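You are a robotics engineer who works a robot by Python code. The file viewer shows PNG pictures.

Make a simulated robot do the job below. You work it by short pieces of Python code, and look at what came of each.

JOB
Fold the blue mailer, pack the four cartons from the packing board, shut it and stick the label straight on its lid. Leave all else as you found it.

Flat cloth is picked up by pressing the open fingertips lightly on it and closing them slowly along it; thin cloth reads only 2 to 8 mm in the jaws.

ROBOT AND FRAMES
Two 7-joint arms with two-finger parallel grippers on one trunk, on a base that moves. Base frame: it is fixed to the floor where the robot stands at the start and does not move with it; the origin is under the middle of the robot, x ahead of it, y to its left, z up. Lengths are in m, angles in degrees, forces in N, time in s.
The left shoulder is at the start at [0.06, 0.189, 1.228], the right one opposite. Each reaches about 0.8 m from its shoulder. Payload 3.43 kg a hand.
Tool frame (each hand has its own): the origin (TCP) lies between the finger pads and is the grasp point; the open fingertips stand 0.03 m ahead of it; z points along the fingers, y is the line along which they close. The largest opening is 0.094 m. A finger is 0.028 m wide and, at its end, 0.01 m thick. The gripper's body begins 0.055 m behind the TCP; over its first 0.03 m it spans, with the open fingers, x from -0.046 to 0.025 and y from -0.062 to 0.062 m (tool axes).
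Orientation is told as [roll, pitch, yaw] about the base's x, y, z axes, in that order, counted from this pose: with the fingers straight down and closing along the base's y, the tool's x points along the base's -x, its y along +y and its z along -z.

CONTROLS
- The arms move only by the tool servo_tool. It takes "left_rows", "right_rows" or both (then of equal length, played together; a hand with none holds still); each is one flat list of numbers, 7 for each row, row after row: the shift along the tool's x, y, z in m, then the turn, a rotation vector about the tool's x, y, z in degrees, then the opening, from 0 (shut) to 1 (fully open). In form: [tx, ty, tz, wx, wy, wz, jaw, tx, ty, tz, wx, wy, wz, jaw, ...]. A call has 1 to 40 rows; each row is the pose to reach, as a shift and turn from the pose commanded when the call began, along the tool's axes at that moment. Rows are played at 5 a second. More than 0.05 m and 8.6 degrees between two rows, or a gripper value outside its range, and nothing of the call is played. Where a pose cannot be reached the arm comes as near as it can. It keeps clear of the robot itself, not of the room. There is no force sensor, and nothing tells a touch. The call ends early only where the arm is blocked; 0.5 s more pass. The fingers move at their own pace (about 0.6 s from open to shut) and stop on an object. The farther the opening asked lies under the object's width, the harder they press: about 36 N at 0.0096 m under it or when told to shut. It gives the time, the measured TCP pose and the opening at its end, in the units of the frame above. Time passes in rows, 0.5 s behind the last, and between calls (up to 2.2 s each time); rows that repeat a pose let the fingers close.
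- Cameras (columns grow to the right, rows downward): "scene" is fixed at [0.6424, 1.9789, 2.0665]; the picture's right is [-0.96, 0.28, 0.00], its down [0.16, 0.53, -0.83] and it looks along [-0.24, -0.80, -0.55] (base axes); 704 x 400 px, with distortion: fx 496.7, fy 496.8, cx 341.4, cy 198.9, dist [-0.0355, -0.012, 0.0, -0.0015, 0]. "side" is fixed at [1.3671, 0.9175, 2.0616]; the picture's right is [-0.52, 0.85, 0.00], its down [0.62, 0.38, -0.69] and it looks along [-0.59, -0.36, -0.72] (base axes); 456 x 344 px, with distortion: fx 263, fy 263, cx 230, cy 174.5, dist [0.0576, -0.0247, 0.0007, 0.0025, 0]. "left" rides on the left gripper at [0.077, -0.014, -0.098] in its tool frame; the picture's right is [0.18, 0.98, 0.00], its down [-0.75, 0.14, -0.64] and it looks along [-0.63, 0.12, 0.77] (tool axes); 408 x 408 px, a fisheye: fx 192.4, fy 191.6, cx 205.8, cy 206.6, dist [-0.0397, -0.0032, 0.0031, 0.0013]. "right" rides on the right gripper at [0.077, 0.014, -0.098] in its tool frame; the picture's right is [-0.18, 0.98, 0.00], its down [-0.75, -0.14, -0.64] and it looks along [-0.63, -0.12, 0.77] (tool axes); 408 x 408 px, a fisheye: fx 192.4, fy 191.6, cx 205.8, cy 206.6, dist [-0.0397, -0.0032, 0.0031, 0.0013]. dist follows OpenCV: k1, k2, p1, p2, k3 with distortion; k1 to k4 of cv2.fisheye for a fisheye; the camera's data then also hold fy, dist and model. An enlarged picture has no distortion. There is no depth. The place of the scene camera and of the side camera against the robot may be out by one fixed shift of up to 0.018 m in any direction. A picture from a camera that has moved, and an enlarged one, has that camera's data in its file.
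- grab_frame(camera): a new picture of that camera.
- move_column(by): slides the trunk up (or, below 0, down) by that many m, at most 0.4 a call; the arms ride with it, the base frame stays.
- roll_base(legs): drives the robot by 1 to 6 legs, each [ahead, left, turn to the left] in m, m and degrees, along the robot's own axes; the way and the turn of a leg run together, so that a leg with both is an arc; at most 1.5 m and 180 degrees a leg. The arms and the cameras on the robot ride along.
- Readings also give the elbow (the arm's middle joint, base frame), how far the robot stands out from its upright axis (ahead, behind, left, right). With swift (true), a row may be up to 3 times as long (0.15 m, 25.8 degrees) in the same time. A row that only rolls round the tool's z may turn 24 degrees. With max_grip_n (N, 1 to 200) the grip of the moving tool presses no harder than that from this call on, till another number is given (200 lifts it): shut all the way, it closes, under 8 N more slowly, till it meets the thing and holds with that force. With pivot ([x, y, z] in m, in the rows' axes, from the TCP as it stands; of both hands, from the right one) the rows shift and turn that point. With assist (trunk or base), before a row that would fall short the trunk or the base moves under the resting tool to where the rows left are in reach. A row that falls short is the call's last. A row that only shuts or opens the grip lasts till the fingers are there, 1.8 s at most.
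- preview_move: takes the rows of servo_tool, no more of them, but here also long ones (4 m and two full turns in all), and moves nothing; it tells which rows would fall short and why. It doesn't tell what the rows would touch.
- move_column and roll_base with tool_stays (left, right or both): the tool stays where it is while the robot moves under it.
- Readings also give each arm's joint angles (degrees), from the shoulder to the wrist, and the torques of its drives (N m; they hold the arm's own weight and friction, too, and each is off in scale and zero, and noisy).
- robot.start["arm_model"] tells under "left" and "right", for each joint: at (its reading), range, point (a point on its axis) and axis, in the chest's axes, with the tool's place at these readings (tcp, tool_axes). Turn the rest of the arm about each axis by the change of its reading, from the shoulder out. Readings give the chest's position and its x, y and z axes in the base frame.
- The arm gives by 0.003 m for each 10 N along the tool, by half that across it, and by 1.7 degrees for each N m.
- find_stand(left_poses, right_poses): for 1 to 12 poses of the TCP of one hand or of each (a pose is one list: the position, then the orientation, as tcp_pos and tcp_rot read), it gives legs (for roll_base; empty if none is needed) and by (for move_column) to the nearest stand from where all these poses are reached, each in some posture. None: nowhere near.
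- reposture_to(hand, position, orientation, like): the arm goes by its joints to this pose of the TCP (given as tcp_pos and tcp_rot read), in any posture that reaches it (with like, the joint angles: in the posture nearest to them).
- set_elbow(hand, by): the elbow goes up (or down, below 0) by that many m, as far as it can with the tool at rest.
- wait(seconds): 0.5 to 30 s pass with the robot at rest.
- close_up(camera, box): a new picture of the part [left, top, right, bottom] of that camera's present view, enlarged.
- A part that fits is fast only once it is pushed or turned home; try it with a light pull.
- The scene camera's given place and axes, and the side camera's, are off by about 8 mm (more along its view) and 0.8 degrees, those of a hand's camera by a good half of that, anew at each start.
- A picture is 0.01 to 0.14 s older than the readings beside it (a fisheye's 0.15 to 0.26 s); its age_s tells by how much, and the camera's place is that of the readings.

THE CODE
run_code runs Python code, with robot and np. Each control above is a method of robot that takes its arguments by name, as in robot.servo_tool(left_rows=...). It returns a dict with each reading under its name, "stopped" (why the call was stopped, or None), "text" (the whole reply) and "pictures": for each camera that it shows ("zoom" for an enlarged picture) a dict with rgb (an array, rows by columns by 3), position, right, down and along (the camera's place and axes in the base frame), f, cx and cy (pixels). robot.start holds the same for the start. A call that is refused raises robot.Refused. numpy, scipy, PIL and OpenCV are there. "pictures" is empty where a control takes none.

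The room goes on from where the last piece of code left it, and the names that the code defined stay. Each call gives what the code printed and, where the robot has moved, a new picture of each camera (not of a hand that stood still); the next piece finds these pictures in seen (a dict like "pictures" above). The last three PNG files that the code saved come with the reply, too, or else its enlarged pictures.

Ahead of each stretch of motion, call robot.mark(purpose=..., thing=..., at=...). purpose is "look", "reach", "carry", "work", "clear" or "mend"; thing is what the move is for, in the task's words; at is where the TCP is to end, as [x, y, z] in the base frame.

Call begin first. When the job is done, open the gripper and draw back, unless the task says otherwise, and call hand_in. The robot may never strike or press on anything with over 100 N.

Request:
begin()

```text
The code runs in /workdir/runs/start0.
time: 0.0
left_tcp_pos: [0.4472, 0.1773, 1.0955]
left_tcp_rot: [0.1, 0.1, 0.0]
left_finger_gap: 0.0937
left_joint angles: [-1.5, 25.7, 7.5, 106.6, 0.0, 40.2, 1.5]
left_joint torques: [0.32, -11.01, -7.01, -3.34, 0.08, 0.07, -0.25]
left_elbow: [0.244, 0.1838, 1.4853]
right_tcp_pos: [0.309, -0.1659, 0.9974]
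right_tcp_rot: [0.1, 0.1, 0.0]
right_finger_gap: 0.0939
right_joint angles: [-5.3, 15.6, 30.3, 127.2, 0.0, 6.9, 5.3]
right_joint torques: [-0.06, -8.6, -6.25, -1.07, -0.05, 0.03, 0.02]
right_elbow: [0.2377, -0.172, 1.4675]
trunk travel left (down, up): [-0.8, 0.19]
robot x, y, heading: [0.0009, 0.0022, 0.2]
stands out: [0.494, 0.23, 0.256, 0.26]
chest position: [0.002, -0.0003, 1.2272]
chest axes: [[1.0, 0.0, -0.0015], [0.0, 1.0, 0.0], [0.0015, 0.0, 1.0]]
at 0 s; pictures: scene, right, left, side
```

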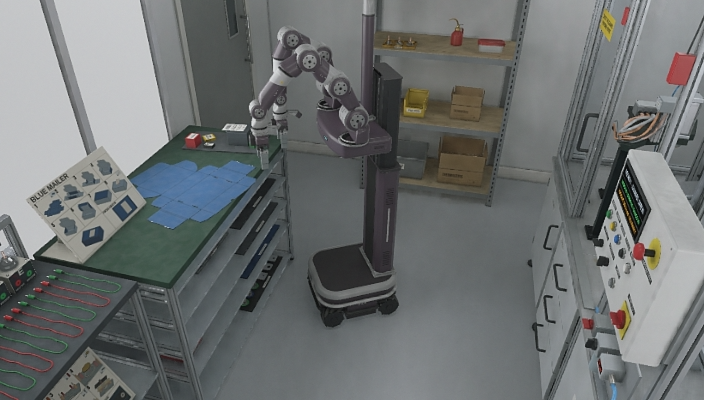

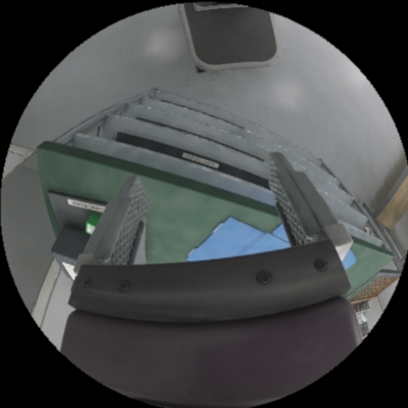

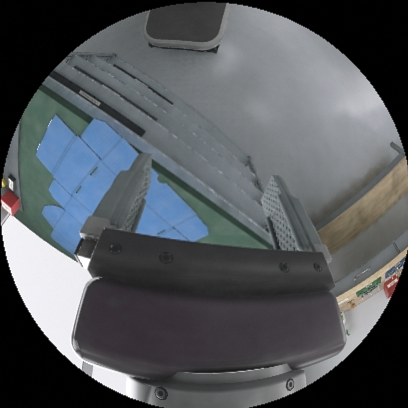

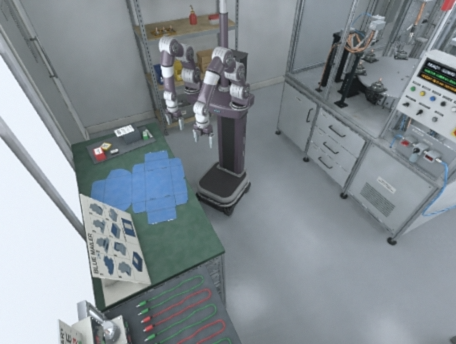

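```python
import numpy as np, cv2, json
from PIL import Image
print(robot.start.keys())
for k,v in robot.start['pictures'].items():
    print(k,{a:(b if a!='rgb' else b.shape) for a,b in v.items()})
print(robot.start['arm_model'])
def save(p,name):
    Image.fromarray(p['rgb']).save(name)
r=robot.close_up(camera='scene',box=[20,140,160,270]); save(r['pictures']['zoom'],'a.png'); print(r['text']); print({a:(b if a!='rgb' else b.shape) for a,b in r['pictures']['zoom'].items()})
r=robot.close_up(camera='scene',box=[120,110,290,240]); save(r['pictures']['zoom'],'b.png')
r=robot.close_up(camera='side',box=[70,115,200,235]); save(r['pictures']['zoom'],'c.png')
```

```text
dict_keys(['stopped', 'text', 'time', 'left_tcp_pos', 'left_tcp_rot', 'left_finger_gap', 'left_joint angles', 'left_joint torques', 'left_elbow', 'right_tcp_pos', 'right_tcp_rot', 'right_finger_gap', 'right_joint angles', 'right_joint torques', 'right_elbow', 'trunk travel left (down, up)', 'robot x, y, heading', 'stands out', 'chest position', 'chest axes', 'pictures', 'arm_model'])
scene {'position': array([0.6424, 1.9789, 2.0665]), 'right': array([-0.9589,  0.2839,  0.    ]), 'down': array([ 0.1565,  0.5288, -0.8342]), 'along': array([-0.2368, -0.7999, -0.5514]), 'f': 496.7, 'cx': 341.4, 'cy': 198.9, 'fy': 496.8, 'dist': array([-0.0355, -0.012 ,  0.    , -0.0015,  0.    ]), 'model': 'radial', 'age_s': 0.114, 'rgb': (400, 704, 3)}
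right {'position': array([ 0.2328, -0.1523,  1.0953]), 'right': array([ 1.833e-01,  9.830e-01, -3.000e-04]), 'down': array([ 0.7541, -0.1405,  0.6415]), 'along': array([ 0.6306, -0.1178, -0.767 ]), 'f': 192.4, 'cx': 205.8, 'cy': 206.6, 'fy': 191.6, 'dist': array([-0.0397, -0.0032,  0.0031,  0.0013]), 'model': 'fisheye', 'age_s': 0.22, 'rgb': (408, 408, 3)}
left {'position': array([0.3706, 0.1647, 1.1936]), 'right': array([-1.850e-01,  9.827e-01,  5.000e-04]), 'down': array([0.754 , 0.1417, 0.6414]), 'along': array([ 0.6302,  0.119 , -0.7671]), 'f': 192.4, 'cx': 205.8, 'cy': 206.6, 'fy': 191.6, 'dist': array([-0.0397, -0.0032,  0.0031,  0.0013]), 'model': 'fisheye', 'age_s': 0.229, 'rgb': (408, 408, 3)}
side {'position': array([1.3671, 0.9175, 2.0616]), 'right': array([-0.5228,  0.8525,  0.    ]), 'down': array([ 0.6177,  0.3788, -0.6891]), 'along': array([-0.5875, -0.3603, -0.7246]), 'f': 263.0, 'cx': 230.0, 'cy': 174.5, 'fy': 263.0, 'dist': array([ 0.0576, -0.0247,  0.0007,  0.0025,  0.    ]), 'model': 'radial', 'age_s': 0.075, 'rgb': (344, 456, 3)}
{'left': {'at': [-1.54, 25.73, 7.46, 106.57, -0.01, 40.22, 1.55], 'range': [[-129.0, 129.0], [-18.0, 155.0], [-26.0, 95.0], [2.0, 147.0], [-164.0, 164.0], [-115.0, 55.0], [-172.0, 172.0]], 'point': [[0.0583, 0.1888, -0.0995], [0.0582, 0.1888, 0.0005], [0.1269, 0.1869, 0.1436], [0.2426, 0.1838, 0.2577], [0.325, 0.1816, 0.2141], [0.444, 0.1784, 0.0739], [0.4441, 0.1784, 0.0039]], 'axis': [[-0.0015, 0.0, 1.0], [0.0268, 0.9996, 0.0001], [0.0268, 0.9996, 0.0001], [0.0268, 0.9996, 0.0001], [-0.6469, 0.0173, 0.7624], [0.027, 0.9996, 0.0002], [-0.0019, -0.0002, 1.0]], 'slides': [False, False, False, False, False, False, False], 'tcp': [0.4444, 0.1784, -0.1311], 'tool_axes': [[-1.0, 0.0, -0.0019], [0.0, 1.0, 0.0002], [0.0019, 0.0002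, -1.0]]}, 'right': {'at': [-5.28, 15.6, 30.28, 127.23, -0.03, 6.86, 5.31], 'range': [[-129.0, 129.0], [-18.0, 155.0], [-26.0, 95.0], [2.0, 147.0], [-164.0, 164.0], [-115.0, 55.0], [-172.0, 172.0]], 'point': [[0.0583, -0.1889, -0.0995], [0.0582, -0.1889, 0.0005], [0.1005, -0.185, 0.1535], [0.2379, -0.1723, 0.2393], [0.2826, -0.1681, 0.1576], [0.3049, -0.1661, -0.025], [0.305, -0.1661, -0.095]], 'axis': [[0.0015, 0.0, -1.0], [-0.092, 0.9958, -0.0001], [-0.092, 0.9958, -0.0001], [-0.092, 0.9958, -0.0001], [0.1208, 0.0111, -0.9926], [-0.0925, 0.9957, -0.0001], [0.0019, 0.0, -1.0]], 'slides': [False, False, False, False, False, False, False], 'tcp': [0.3052, -0.1661, -0.23], 'tool_axes': [[-1.0, 0.0, -0.0019], [0.0, 1.0, 0.0], [0.0019, 0.0, -1.0]]}}
3.00 times; it has an f, cx and cy of its own
{'position': array([0.6424, 1.9789, 2.0665]), 'right': array([-0.9589,  0.2839,  0.    ]), 'down': array([ 0.1565,  0.5288, -0.8342]), 'along': array([-0.2368, -0.7999, -0.5514]), 'f': 1491.8, 'cx': 1115.4, 'cy': 179.7, 'age_s': 0.114, 'rgb': (397, 704, 3)}
at 0 s; pictures: a.png, b.png, c.png
```

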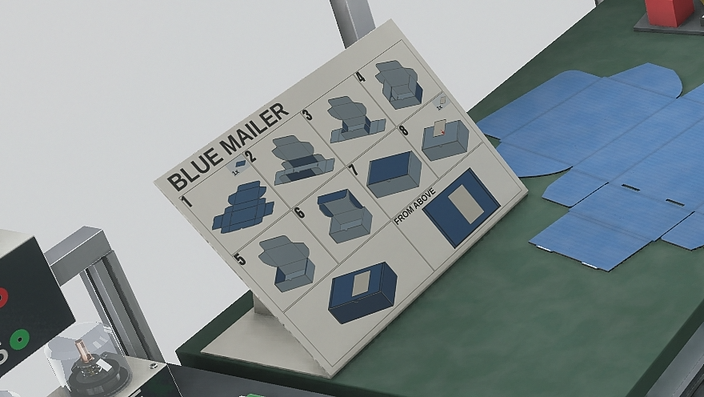

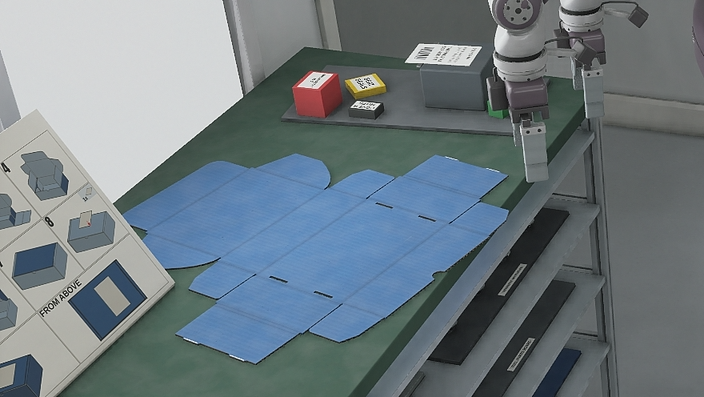

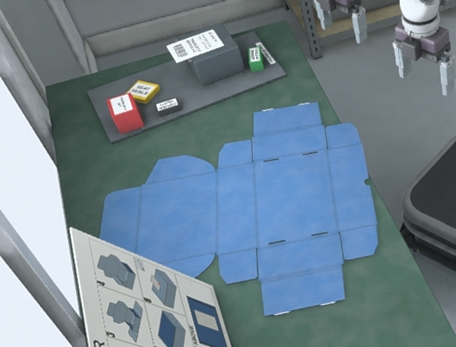

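```python
def zoom(cam,box,name=None,up=1):
    r=robot.close_up(camera=cam,box=box); p=r['pictures']['zoom']
    if name:
        im=Image.fromarray(p['rgb'])
        if up!=1: im=im.resize((int(im.width*up),int(im.height*up)),Image.LANCZOS)
        im.save(name)
    return p
p=zoom('scene',[35,150,115,215],'a.png',2); print(p['f'],p['rgb'].shape)
p=zoom('scene',[50,185,150,255],'b.png',2); print(p['f'])
p=zoom('scene',[70,148,150,205],'c.png',2); print(p['f'])
```

```text
2991.5 (397, 704, 3)
2781.2
3419.5
at 0 s; pictures: a.png, b.png, c.png
```

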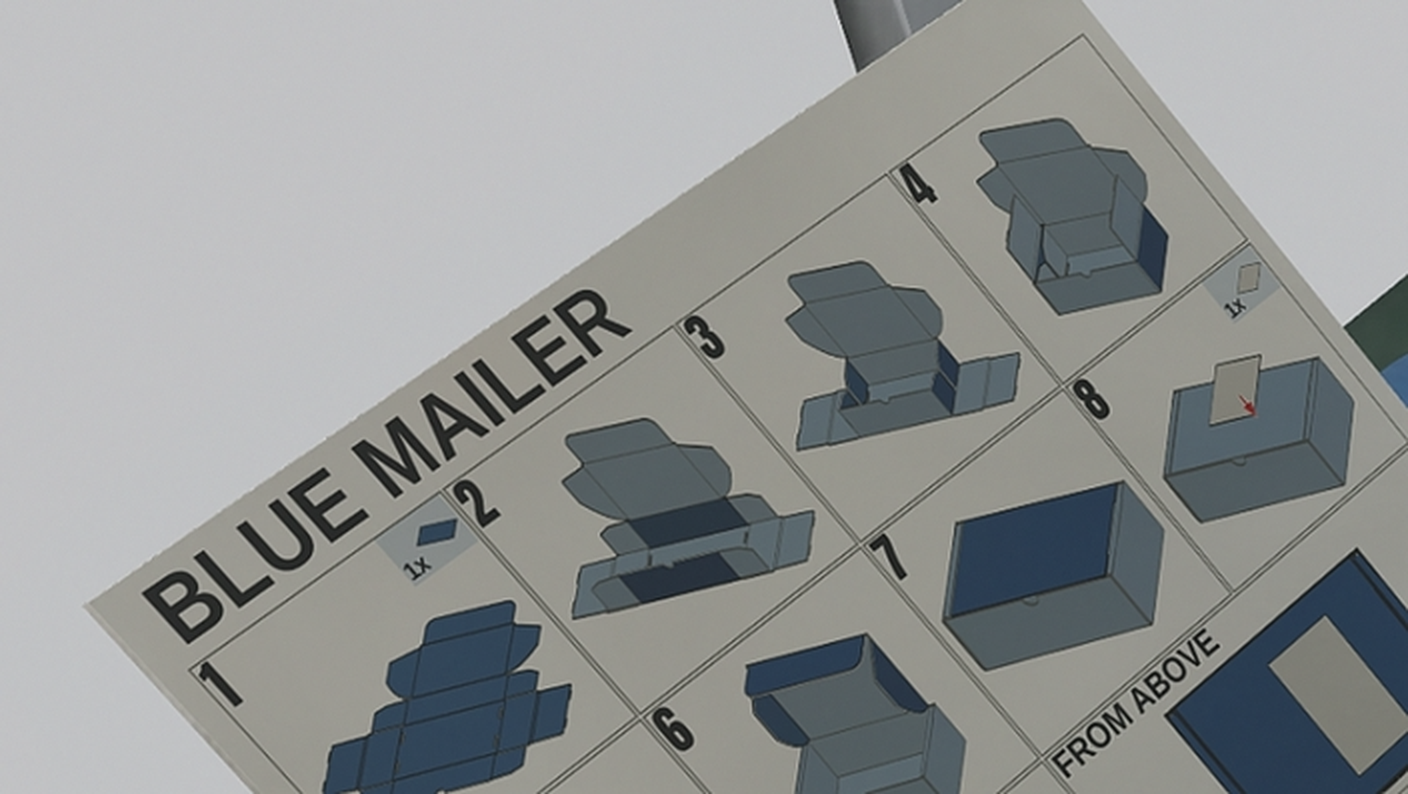

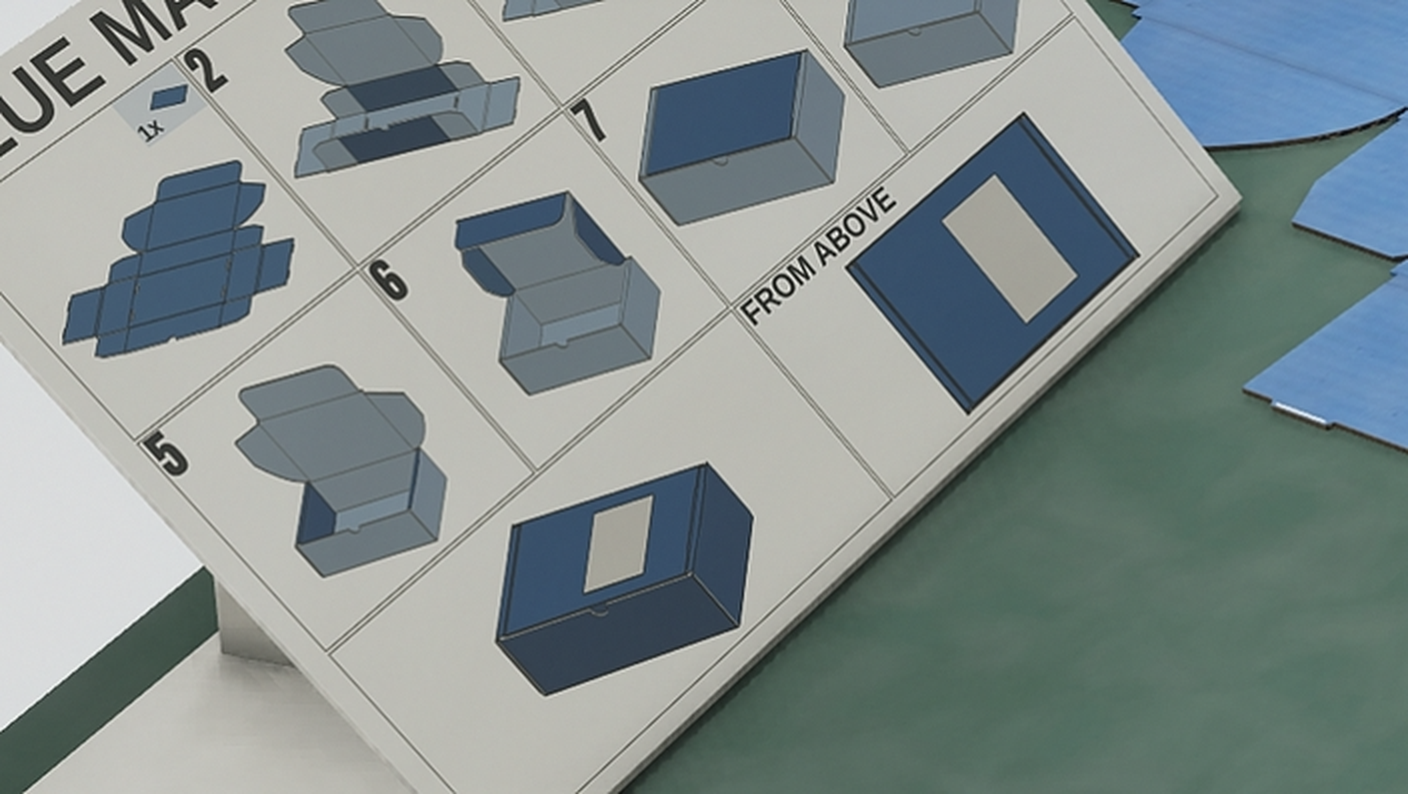

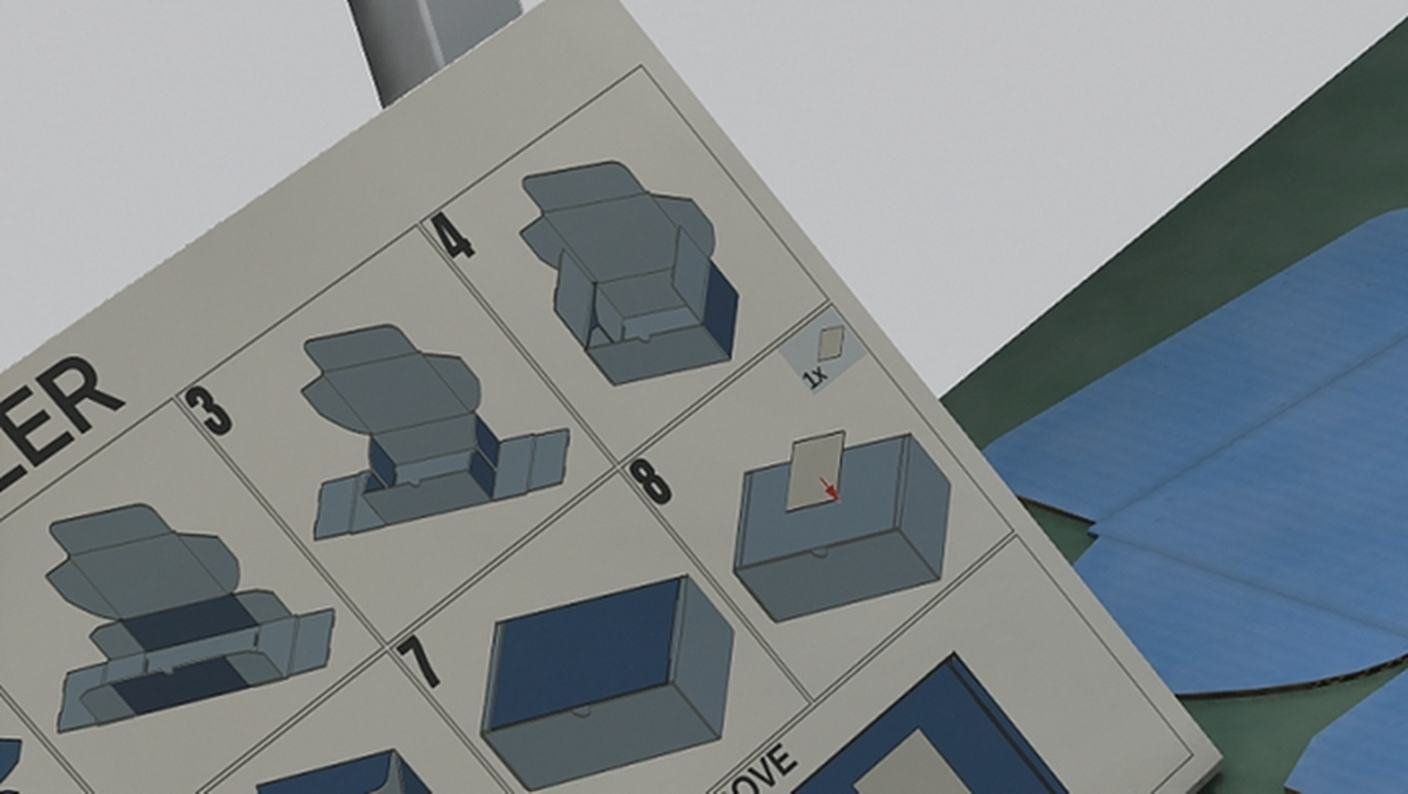

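```python
Z={}
Z['s_blank']=zoom('scene',[125,150,262,232],'a.png',2)
Z['d_blank']=zoom('side',[85,142,195,228],'b.png',3)
Z['s_board']=zoom('scene',[178,115,262,160],'c.png',2)
for k in Z: print(k,Z[k]['f'],Z[k]['cx'],Z[k]['cy'],Z[k]['rgb'].shape)
```

```text
s_blank 2387.6 1065.6 236.5 (397, 704, 3)
d_blank 1062.8 588.4 131.2 (347, 456, 3)
s_board 4137.0 1365.7 711.3 (397, 704, 3)
at 0 s; pictures: a.png, b.png, c.png
```

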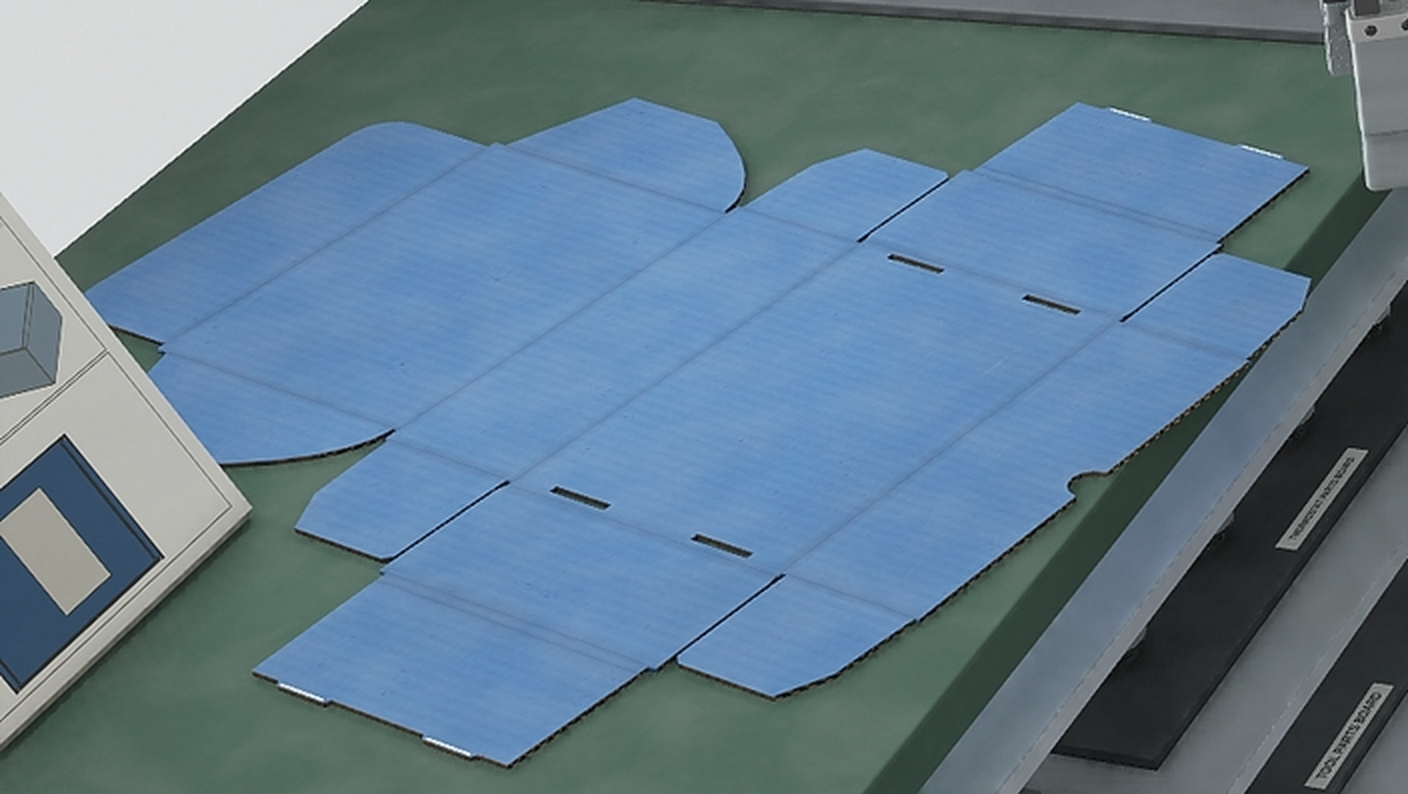

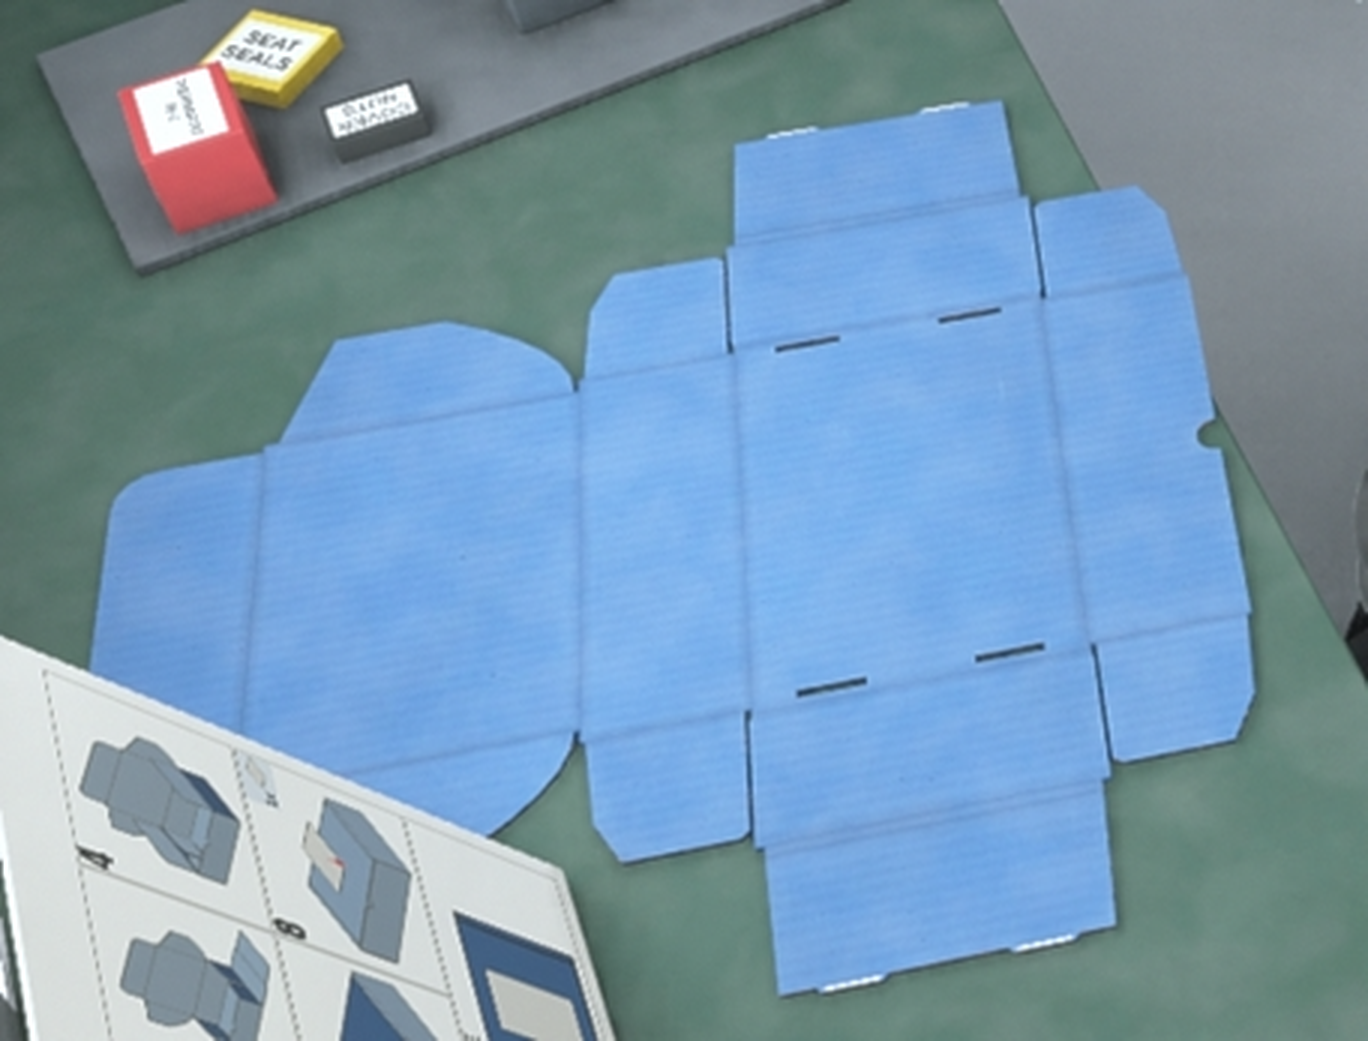

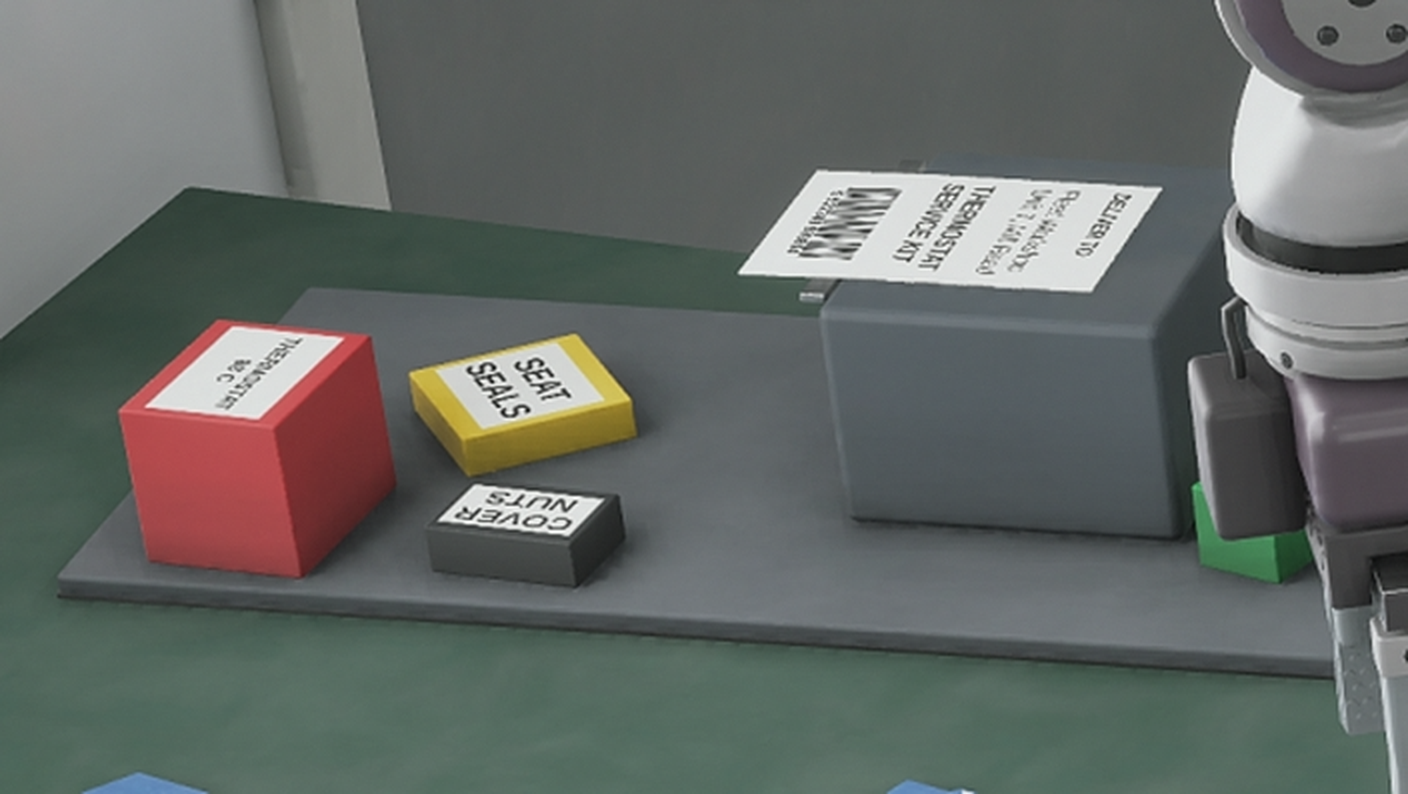

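```python
Z['d_board']=zoom('side',[85,115,165,170],'a.png',3)
Z['l_blank']=zoom('left',[20,100,215,265],'b.png',3)
Z['r_board']=zoom('right',[35,150,135,280],'c.png',3)
for k in Z: print(k,Z[k]['f'],Z[k]['cx'],Z[k]['cy'],Z[k]['rgb'].shape, Z[k]['along'])
```

```text
s_blank 2387.6 1065.6 236.5 (397, 704, 3) [-0.2368 -0.7999 -0.5514]
d_blank 1062.8 588.4 131.2 (347, 456, 3) [-0.5875 -0.3603 -0.7246]
s_board 4137.0 1365.7 711.3 (397, 704, 3) [-0.2368 -0.7999 -0.5514]
d_board 1524.8 831.6 358.1 (347, 456, 3) [-0.5875 -0.3603 -0.7246]
l_blank 152.4 326.5 326.5 (408, 408, 3) [ 0.6302  0.119  -0.7671]
r_board 375.4 548.6 173.2 (408, 408, 3) [ 0.6306 -0.1178 -0.767 ]
at 0 s; pictures: a.png, b.png, c.png
```

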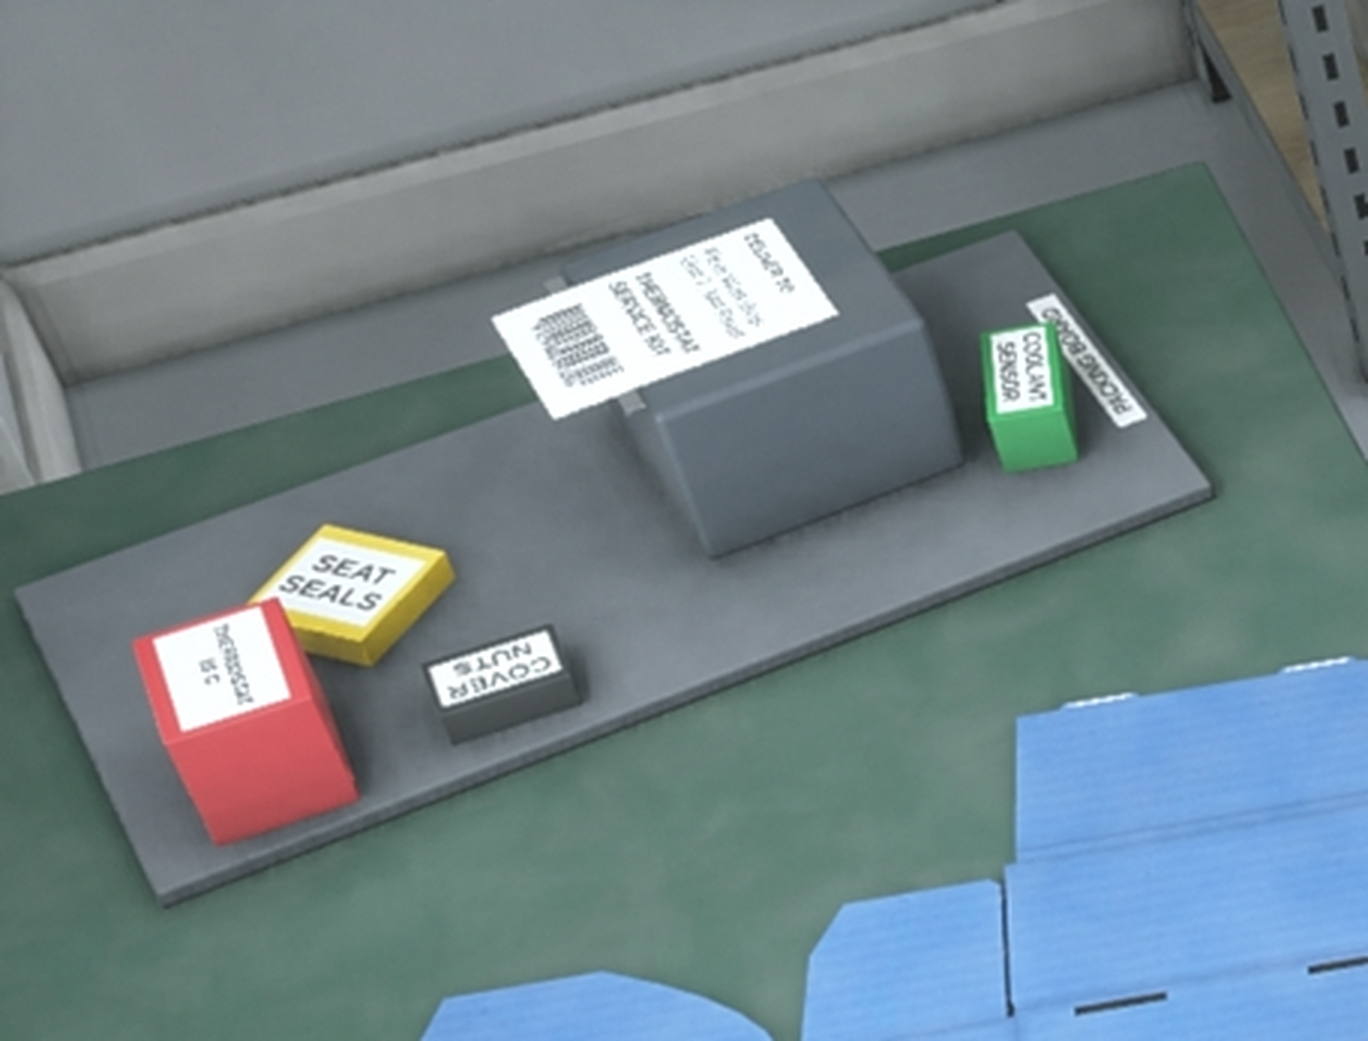

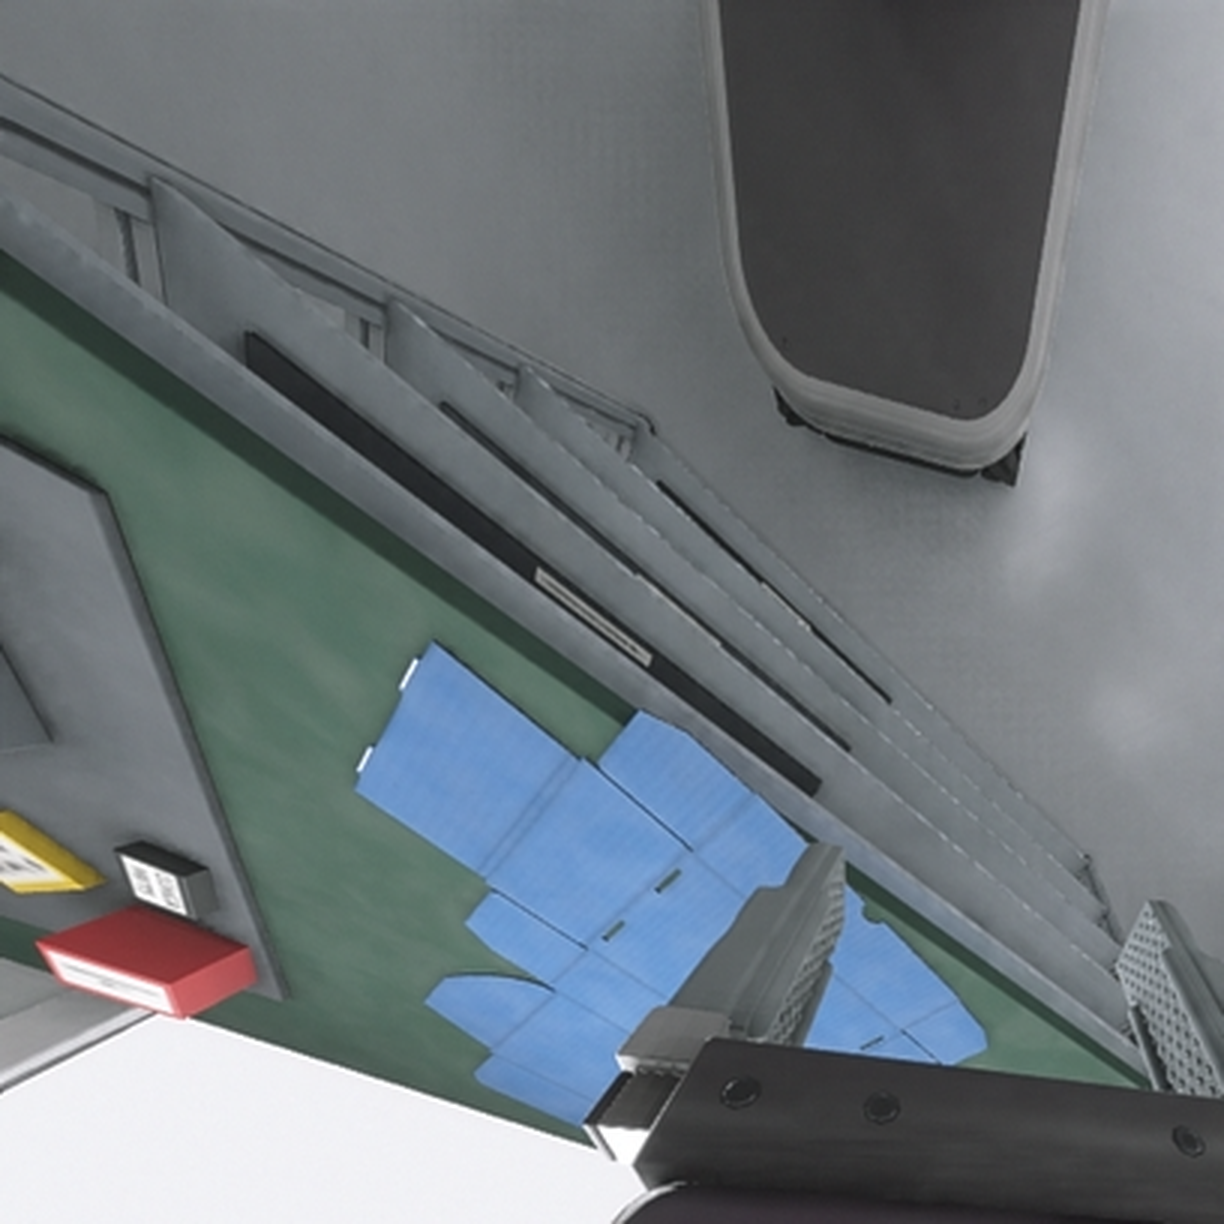

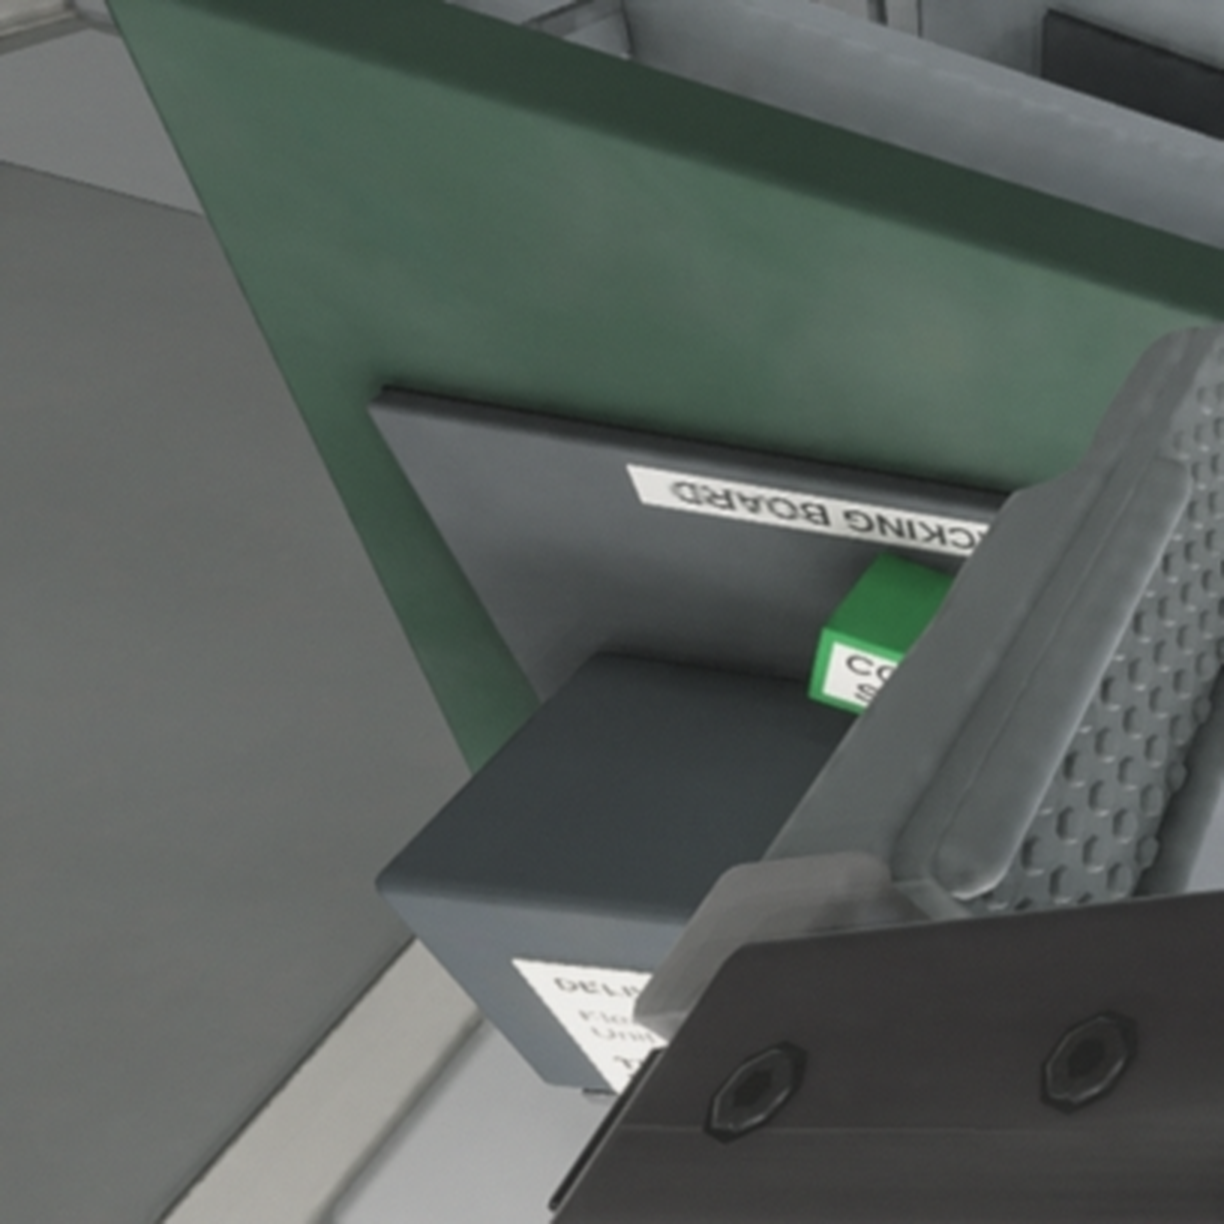

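```python
from scipy.spatial.transform import Rotation as Rot
from scipy.optimize import least_squares
def Rcam(p): return np.array([p['right'],p['down'],p['along']])
def ray(p,uv,up=1):
    u=(uv[0]+0.5)/up-0.5; v=(uv[1]+0.5)/up-0.5
    if 'dist' in p and p.get('model'):
        K=np.array([[p['f'],0,p['cx']],[0,p.get('fy',p['f']),p['cy']],[0,0,1.]])
        pt=np.array([[[u,v]]],float)
        if p['model']=='fisheye':
            xd=(u-p['cx'])/p['f']; yd=(v-p['cy'])/p['fy']; td=np.hypot(xd,yd); k=p['dist']; t=td
            for _ in range(20):
                t=td/(1+k[0]*t**2+k[1]*t**4+k[2]*t**6+k[3]*t**8)
            d=np.array([xd/td*np.sin(t),yd/td*np.sin(t),np.cos(t)])
        else:
            x,y=cv2.undistortPoints(pt,K,np.array(p['dist']))[0,0]; d=np.array([x,y,1])
    else:
        d=np.array([(u-p['cx'])/p['f'],(v-p['cy'])/p['f'],1])
    d=Rcam(p).T@d
    return np.array(p['position'],float),d/np.linalg.norm(d)
def proj(p,P,up=1):
    P=np.atleast_2d(P); c=(P-p['position'])@Rcam(p).T
    if 'dist' in p and p.get('model'):
        k=p['dist']
        if p['model']=='fisheye':
            r=np.hypot(c[:,0],c[:,1]); t=np.arctan2(r,c[:,2]); td=t*(1+k[0]*t**2+k[1]*t**4+k[2]*t**6+k[3]*t**8)
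            u=p['cx']+p['f']*td*c[:,0]/r; v=p['cy']+p['fy']*td*c[:,1]/r
        else:
            x=c[:,0]/c[:,2]; y=c[:,1]/c[:,2]; r2=x*x+y*y; s=1+k[0]*r2+k[1]*r2**2+k[4]*r2**3
            xd=x*s+2*k[2]*x*y+k[3]*(r2+2*x*x); yd=y*s+k[2]*(r2+2*y*y)+2*k[3]*x*y
            u=p['cx']+p['f']*xd; v=p['cy']+p['fy']*yd
    else:
        u=p['cx']+p['f']*c[:,0]/c[:,2]; v=p['cy']+p['f']*c[:,1]/c[:,2]
    return (np.stack([u,v],1)+0.5)*up-0.5
def tri(rays):
    A=np.zeros((3,3));b=np.zeros(3)
    for o,d in rays:
        M=np.eye(3)-np.outer(d,d);A+=M;b+=M@o
    P=np.linalg.solve(A,b)
    return P,[np.linalg.norm(np.cross(P-o,d)) for o,d in rays]
def onz(r,z):
    o,d=r; return o+d*(z-o[2])/d[2]
np.set_printoptions(precision=4,suppress=True,linewidth=160)
pts={'Rin_near':((1309,169),(1003,101),(435,641)),
'Rin_far':((1078,103),(735,144),(357,790)),
'Lin_near':((511,766),(1116,926),None),
'Lin_far':((253,671),(779,994),None),
'bNR':((1122,320),(1044,297),(692,849)),
'bFR':((860,240),(731,353),(587,946)),
'bNL':((783,576),(1094,645),(903,1030)),
'bFL':((508,483),(748,711),None),
'sRF':((916,263),(807,344),(614,930)),
'sRN':((1051,304),(970,316),(668,881)),
'sLF':((580,497),(832,687),None),
'sLN':((722,545),(1010,653),(872,1043)),
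'wingR':((634,98),(336,340),(425,1001)),
'hingeR':((727,211),(577,391),(553,989)),
'hingeL':((394,430),(577,731),None),
}
for k,(a,b,c) in pts.items():
    ra=ray(Z['s_blank'],a,2); rb=ray(Z['d_blank'],b,3)
    P,e=tri([ra,rb]); s=f'{k:9s} sd {P} {e[0]:.4f}'
    if c:
        rc=ray(Z['l_blank'],c,3)
        P,e=tri([ra,rc]); s+=f' sl {P} {e[0]:.4f}'
        P,e=tri([rb,rc]); s+=f' dl {P} {e[0]:.4f}'
    print(s)
```

```text
Rin_near  sd [ 0.4413 -0.1528  0.8711] 0.0082 sl [ 0.4464 -0.1349  0.8726] 0.0008 dl [ 0.4451 -0.1397  0.8809] 0.0096
Rin_far   sd [ 0.5458 -0.2565  0.8702] 0.0081 sl [ 0.5498 -0.2379  0.8704] 0.0020 dl [ 0.5481 -0.2452  0.8758] 0.0107
Lin_near  sd [0.8346 0.2518 0.8671] 0.0057
Lin_far   sd [0.9398 0.1494 0.8672] 0.0063
bNR       sd [ 0.5488 -0.0318  0.8707] 0.0073 sl [ 0.5525 -0.0208  0.8692] 0.0012 dl [ 0.5489 -0.0225  0.8796] 0.0074
bFR       sd [ 0.6643 -0.1452  0.8694] 0.0066 sl [ 0.6668 -0.1335  0.867 ] 0.0027 dl [ 0.6635 -0.1368  0.8732] 0.0088
bNL       sd [0.7171 0.1418 0.8689] 0.0068 sl [0.7205 0.1491 0.8664] 0.0011 dl [0.7133 0.1456 0.8753] 0.0049
bFL       sd [0.8328 0.0284 0.868 ] 0.0070
sRF       sd [ 0.6393 -0.1154  0.8696] 0.0071 sl [ 0.6425 -0.1029  0.8682] 0.0019 dl [ 0.6391 -0.1059  0.8757] 0.0086
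sRN       sd [ 0.58   -0.0556  0.8709] 0.0071 sl [ 0.5836 -0.0448  0.8695] 0.0012 dl [ 0.5799 -0.0466  0.8788] 0.0075
sLF       sd [0.8017 0.0528 0.8696] 0.0065
sLN       sd [0.7419 0.111  0.8698] 0.0064 sl [0.7451 0.1186 0.8676] 0.0012 dl [0.7385 0.1154 0.8755] 0.0053
wingR     sd [ 0.766  -0.3268  0.8696] 0.0074 sl [ 0.7692 -0.3152  0.8654] 0.0031 dl [ 0.7656 -0.3186  0.8716] 0.0102
hingeR    sd [ 0.7257 -0.1935  0.8691] 0.0067 sl [ 0.7286 -0.1849  0.8652] 0.0023 dl [ 0.7244 -0.1867  0.8719] 0.0083
hingeL    sd [ 0.883  -0.0316  0.8683] 0.0065
at 0 s; pictures: none, as the robot has not moved
```

```python
def corr(p,x):
    q=dict(p); R=Rot.from_rotvec(x[3:6]).as_matrix()
    q['position']=np.array(p['position'])+x[:3]
    for k in('right','down','along'): q[k]=R@np.array(p[k])
    return q
keys=list(pts)
def res(x):
    cs=corr(Z['s_blank'],x[:6]); cd=corr(Z['d_blank'],x[6:12]); cl=corr(Z['l_blank'],x[12:18]); z=x[18]
    r=[]
    for i,k in enumerate(keys):
        P=np.array([x[19+2*i],x[20+2*i],z]); a,b,c=pts[k]
        r+=list((proj(cs,P,2)[0]-a)/2.); r+=list((proj(cd,P,3)[0]-b)/2.)
        if c: r+=list((proj(cl,P,3)[0]-c)/1.5)
    for j,s in enumerate((1,1,0.5)):
        r+=list(x[6*j:6*j+3]/(0.009*s if j<2 else 0.003)); r+=list(x[6*j+3:6*j+6]/np.radians(0.5*s))
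    return np.array(r)
x0=np.zeros(19+2*len(keys)); x0[18]=0.868
for i,k in enumerate(keys): x0[19+2*i:21+2*i]=onz(ray(Z['s_blank'],pts[k][0],2),0.868)[:2]
s=least_squares(res,x0); x=s.x
print(s.cost,x[:18].reshape(3,6),x[18]); print(np.sqrt(np.diag(np.linalg.inv(s.jac.T@s.jac)))[18:23])
PP={k:np.array([x[19+2*i],x[20+2*i],x[18]]) for i,k in enumerate(keys)}
for k in PP: print(k,PP[k])
CS=x[:6].copy(); CD=x[6:12].copy()
C0=(PP['bNR']+PP['bFR']+PP['bNL']+PP['bFL'])/4
ax=(PP['bFR']-PP['bNR']+PP['bFL']-PP['bNL']); ay=(PP['bNL']-PP['bNR']+PP['bFL']-PP['bFR'])
print(C0,np.degrees(np.arctan2(ax[1],ax[0])),np.degrees(np.arctan2(ay[1],ay[0]))-90,np.linalg.norm(ax)/2,np.linalg.norm(ay)/2)
def Rz(a):
    a=np.radians(a); return np.array([[np.cos(a),-np.sin(a),0],[np.sin(a),np.cos(a),0],[0,0,1]])
def ortho(p,C,yaw,ur,vr,res_=0.0005,z=None,grid=0.02):
    # picture: up = +u (box depth), left = +v
    us=np.arange(ur[1],ur[0],-res_); vs=np.arange(vr[1],vr[0],-res_)
    U,V=np.meshgrid(us,vs,indexing='ij')
    P=np.stack([U.ravel(),V.ravel(),0*U.ravel()],1)@Rz(yaw).T+np.array([C[0],C[1],C[2] if z is None else z])
    uv=proj(p,P).reshape(U.shape+(2,)).astype(np.float32)
    im=cv2.remap(p['rgb'],uv[...,0],uv[...,1],cv2.INTER_CUBIC)
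    return im
def addgrid(im,ur,vr,res_,grid=0.05):
    im=im.copy()
    for u in np.arange(np.ceil(ur[0]/grid)*grid,ur[1],grid):
        y=int(round((ur[1]-u)/res_)); cv2.line(im,(0,y),(12,y),(255,255,0),1); cv2.putText(im,f'{u:.2f}',(14,y+4),0,0.4,(255,255,0),1)
    for v in np.arange(np.ceil(vr[0]/grid)*grid,vr[1],grid):
        x_=int(round((vr[1]-v)/res_)); cv2.line(im,(x_,0),(x_,12),(255,255,0),1); cv2.putText(im,f'{v:.2f}',(x_-14,24),0,0.4,(255,255,0),1)
    return im
yaw0=(np.degrees(np.arctan2(ax[1],ax[0]))+np.degrees(np.arctan2(ay[1],ay[0]))-90)/2
ur=(-0.2,0.42);vr=(-0.32,0.32)
Image.fromarray(addgrid(ortho(corr(Z['s_blank'],CS),C0,yaw0,ur,vr),ur,vr,0.0005)).save('a.png')
Z['d_all']=zoom('side',[50,110,240,320])
ur=(-0.5,0.7);vr=(-0.8,0.9)
Image.fromarray(addgrid(ortho(corr(Z['d_all'],CD),C0,yaw0,ur,vr,0.00125),ur,vr,0.00125,0.1)).save('b.png')
```

```text
5.980257468303386 [[ 0.002   0.0017 -0.0023  0.0002 -0.0019 -0.0005]
 [ 0.0011  0.0013 -0.0043  0.0046 -0.0079 -0.0007]
 [-0.0003 -0.0003  0.0007 -0.0032 -0.0011  0.0009]] 0.8627367685359366
[0.0038 0.0034 0.0044 0.0035 0.0049]
Rin_near [ 0.4487 -0.1463  0.8627]
Rin_far [ 0.5536 -0.2485  0.8627]
Lin_near [0.842  0.2584 0.8627]
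Lin_far [0.9469 0.156  0.8627]
bNR [ 0.556  -0.0258  0.8627]
bFR [ 0.6713 -0.1381  0.8627]
bNL [0.7244 0.1481 0.8627]
bFL [0.84   0.0353 0.8627]
sRF [ 0.6467 -0.1083  0.8627]
sRN [ 0.5873 -0.05    0.8627]
sLF [0.8087 0.0583 0.8627]
sLN [0.7491 0.1167 0.8627]
wingR [ 0.773  -0.3194  0.8627]
hingeR [ 0.7325 -0.1871  0.8627]
hingeL [ 0.89   -0.025   0.8627]
[0.6979 0.0049 0.8627] -44.2668636718671 -44.14993049326146 0.16121533429753912 0.2419308035834784
at 0 s; pictures: a.png, b.png
```

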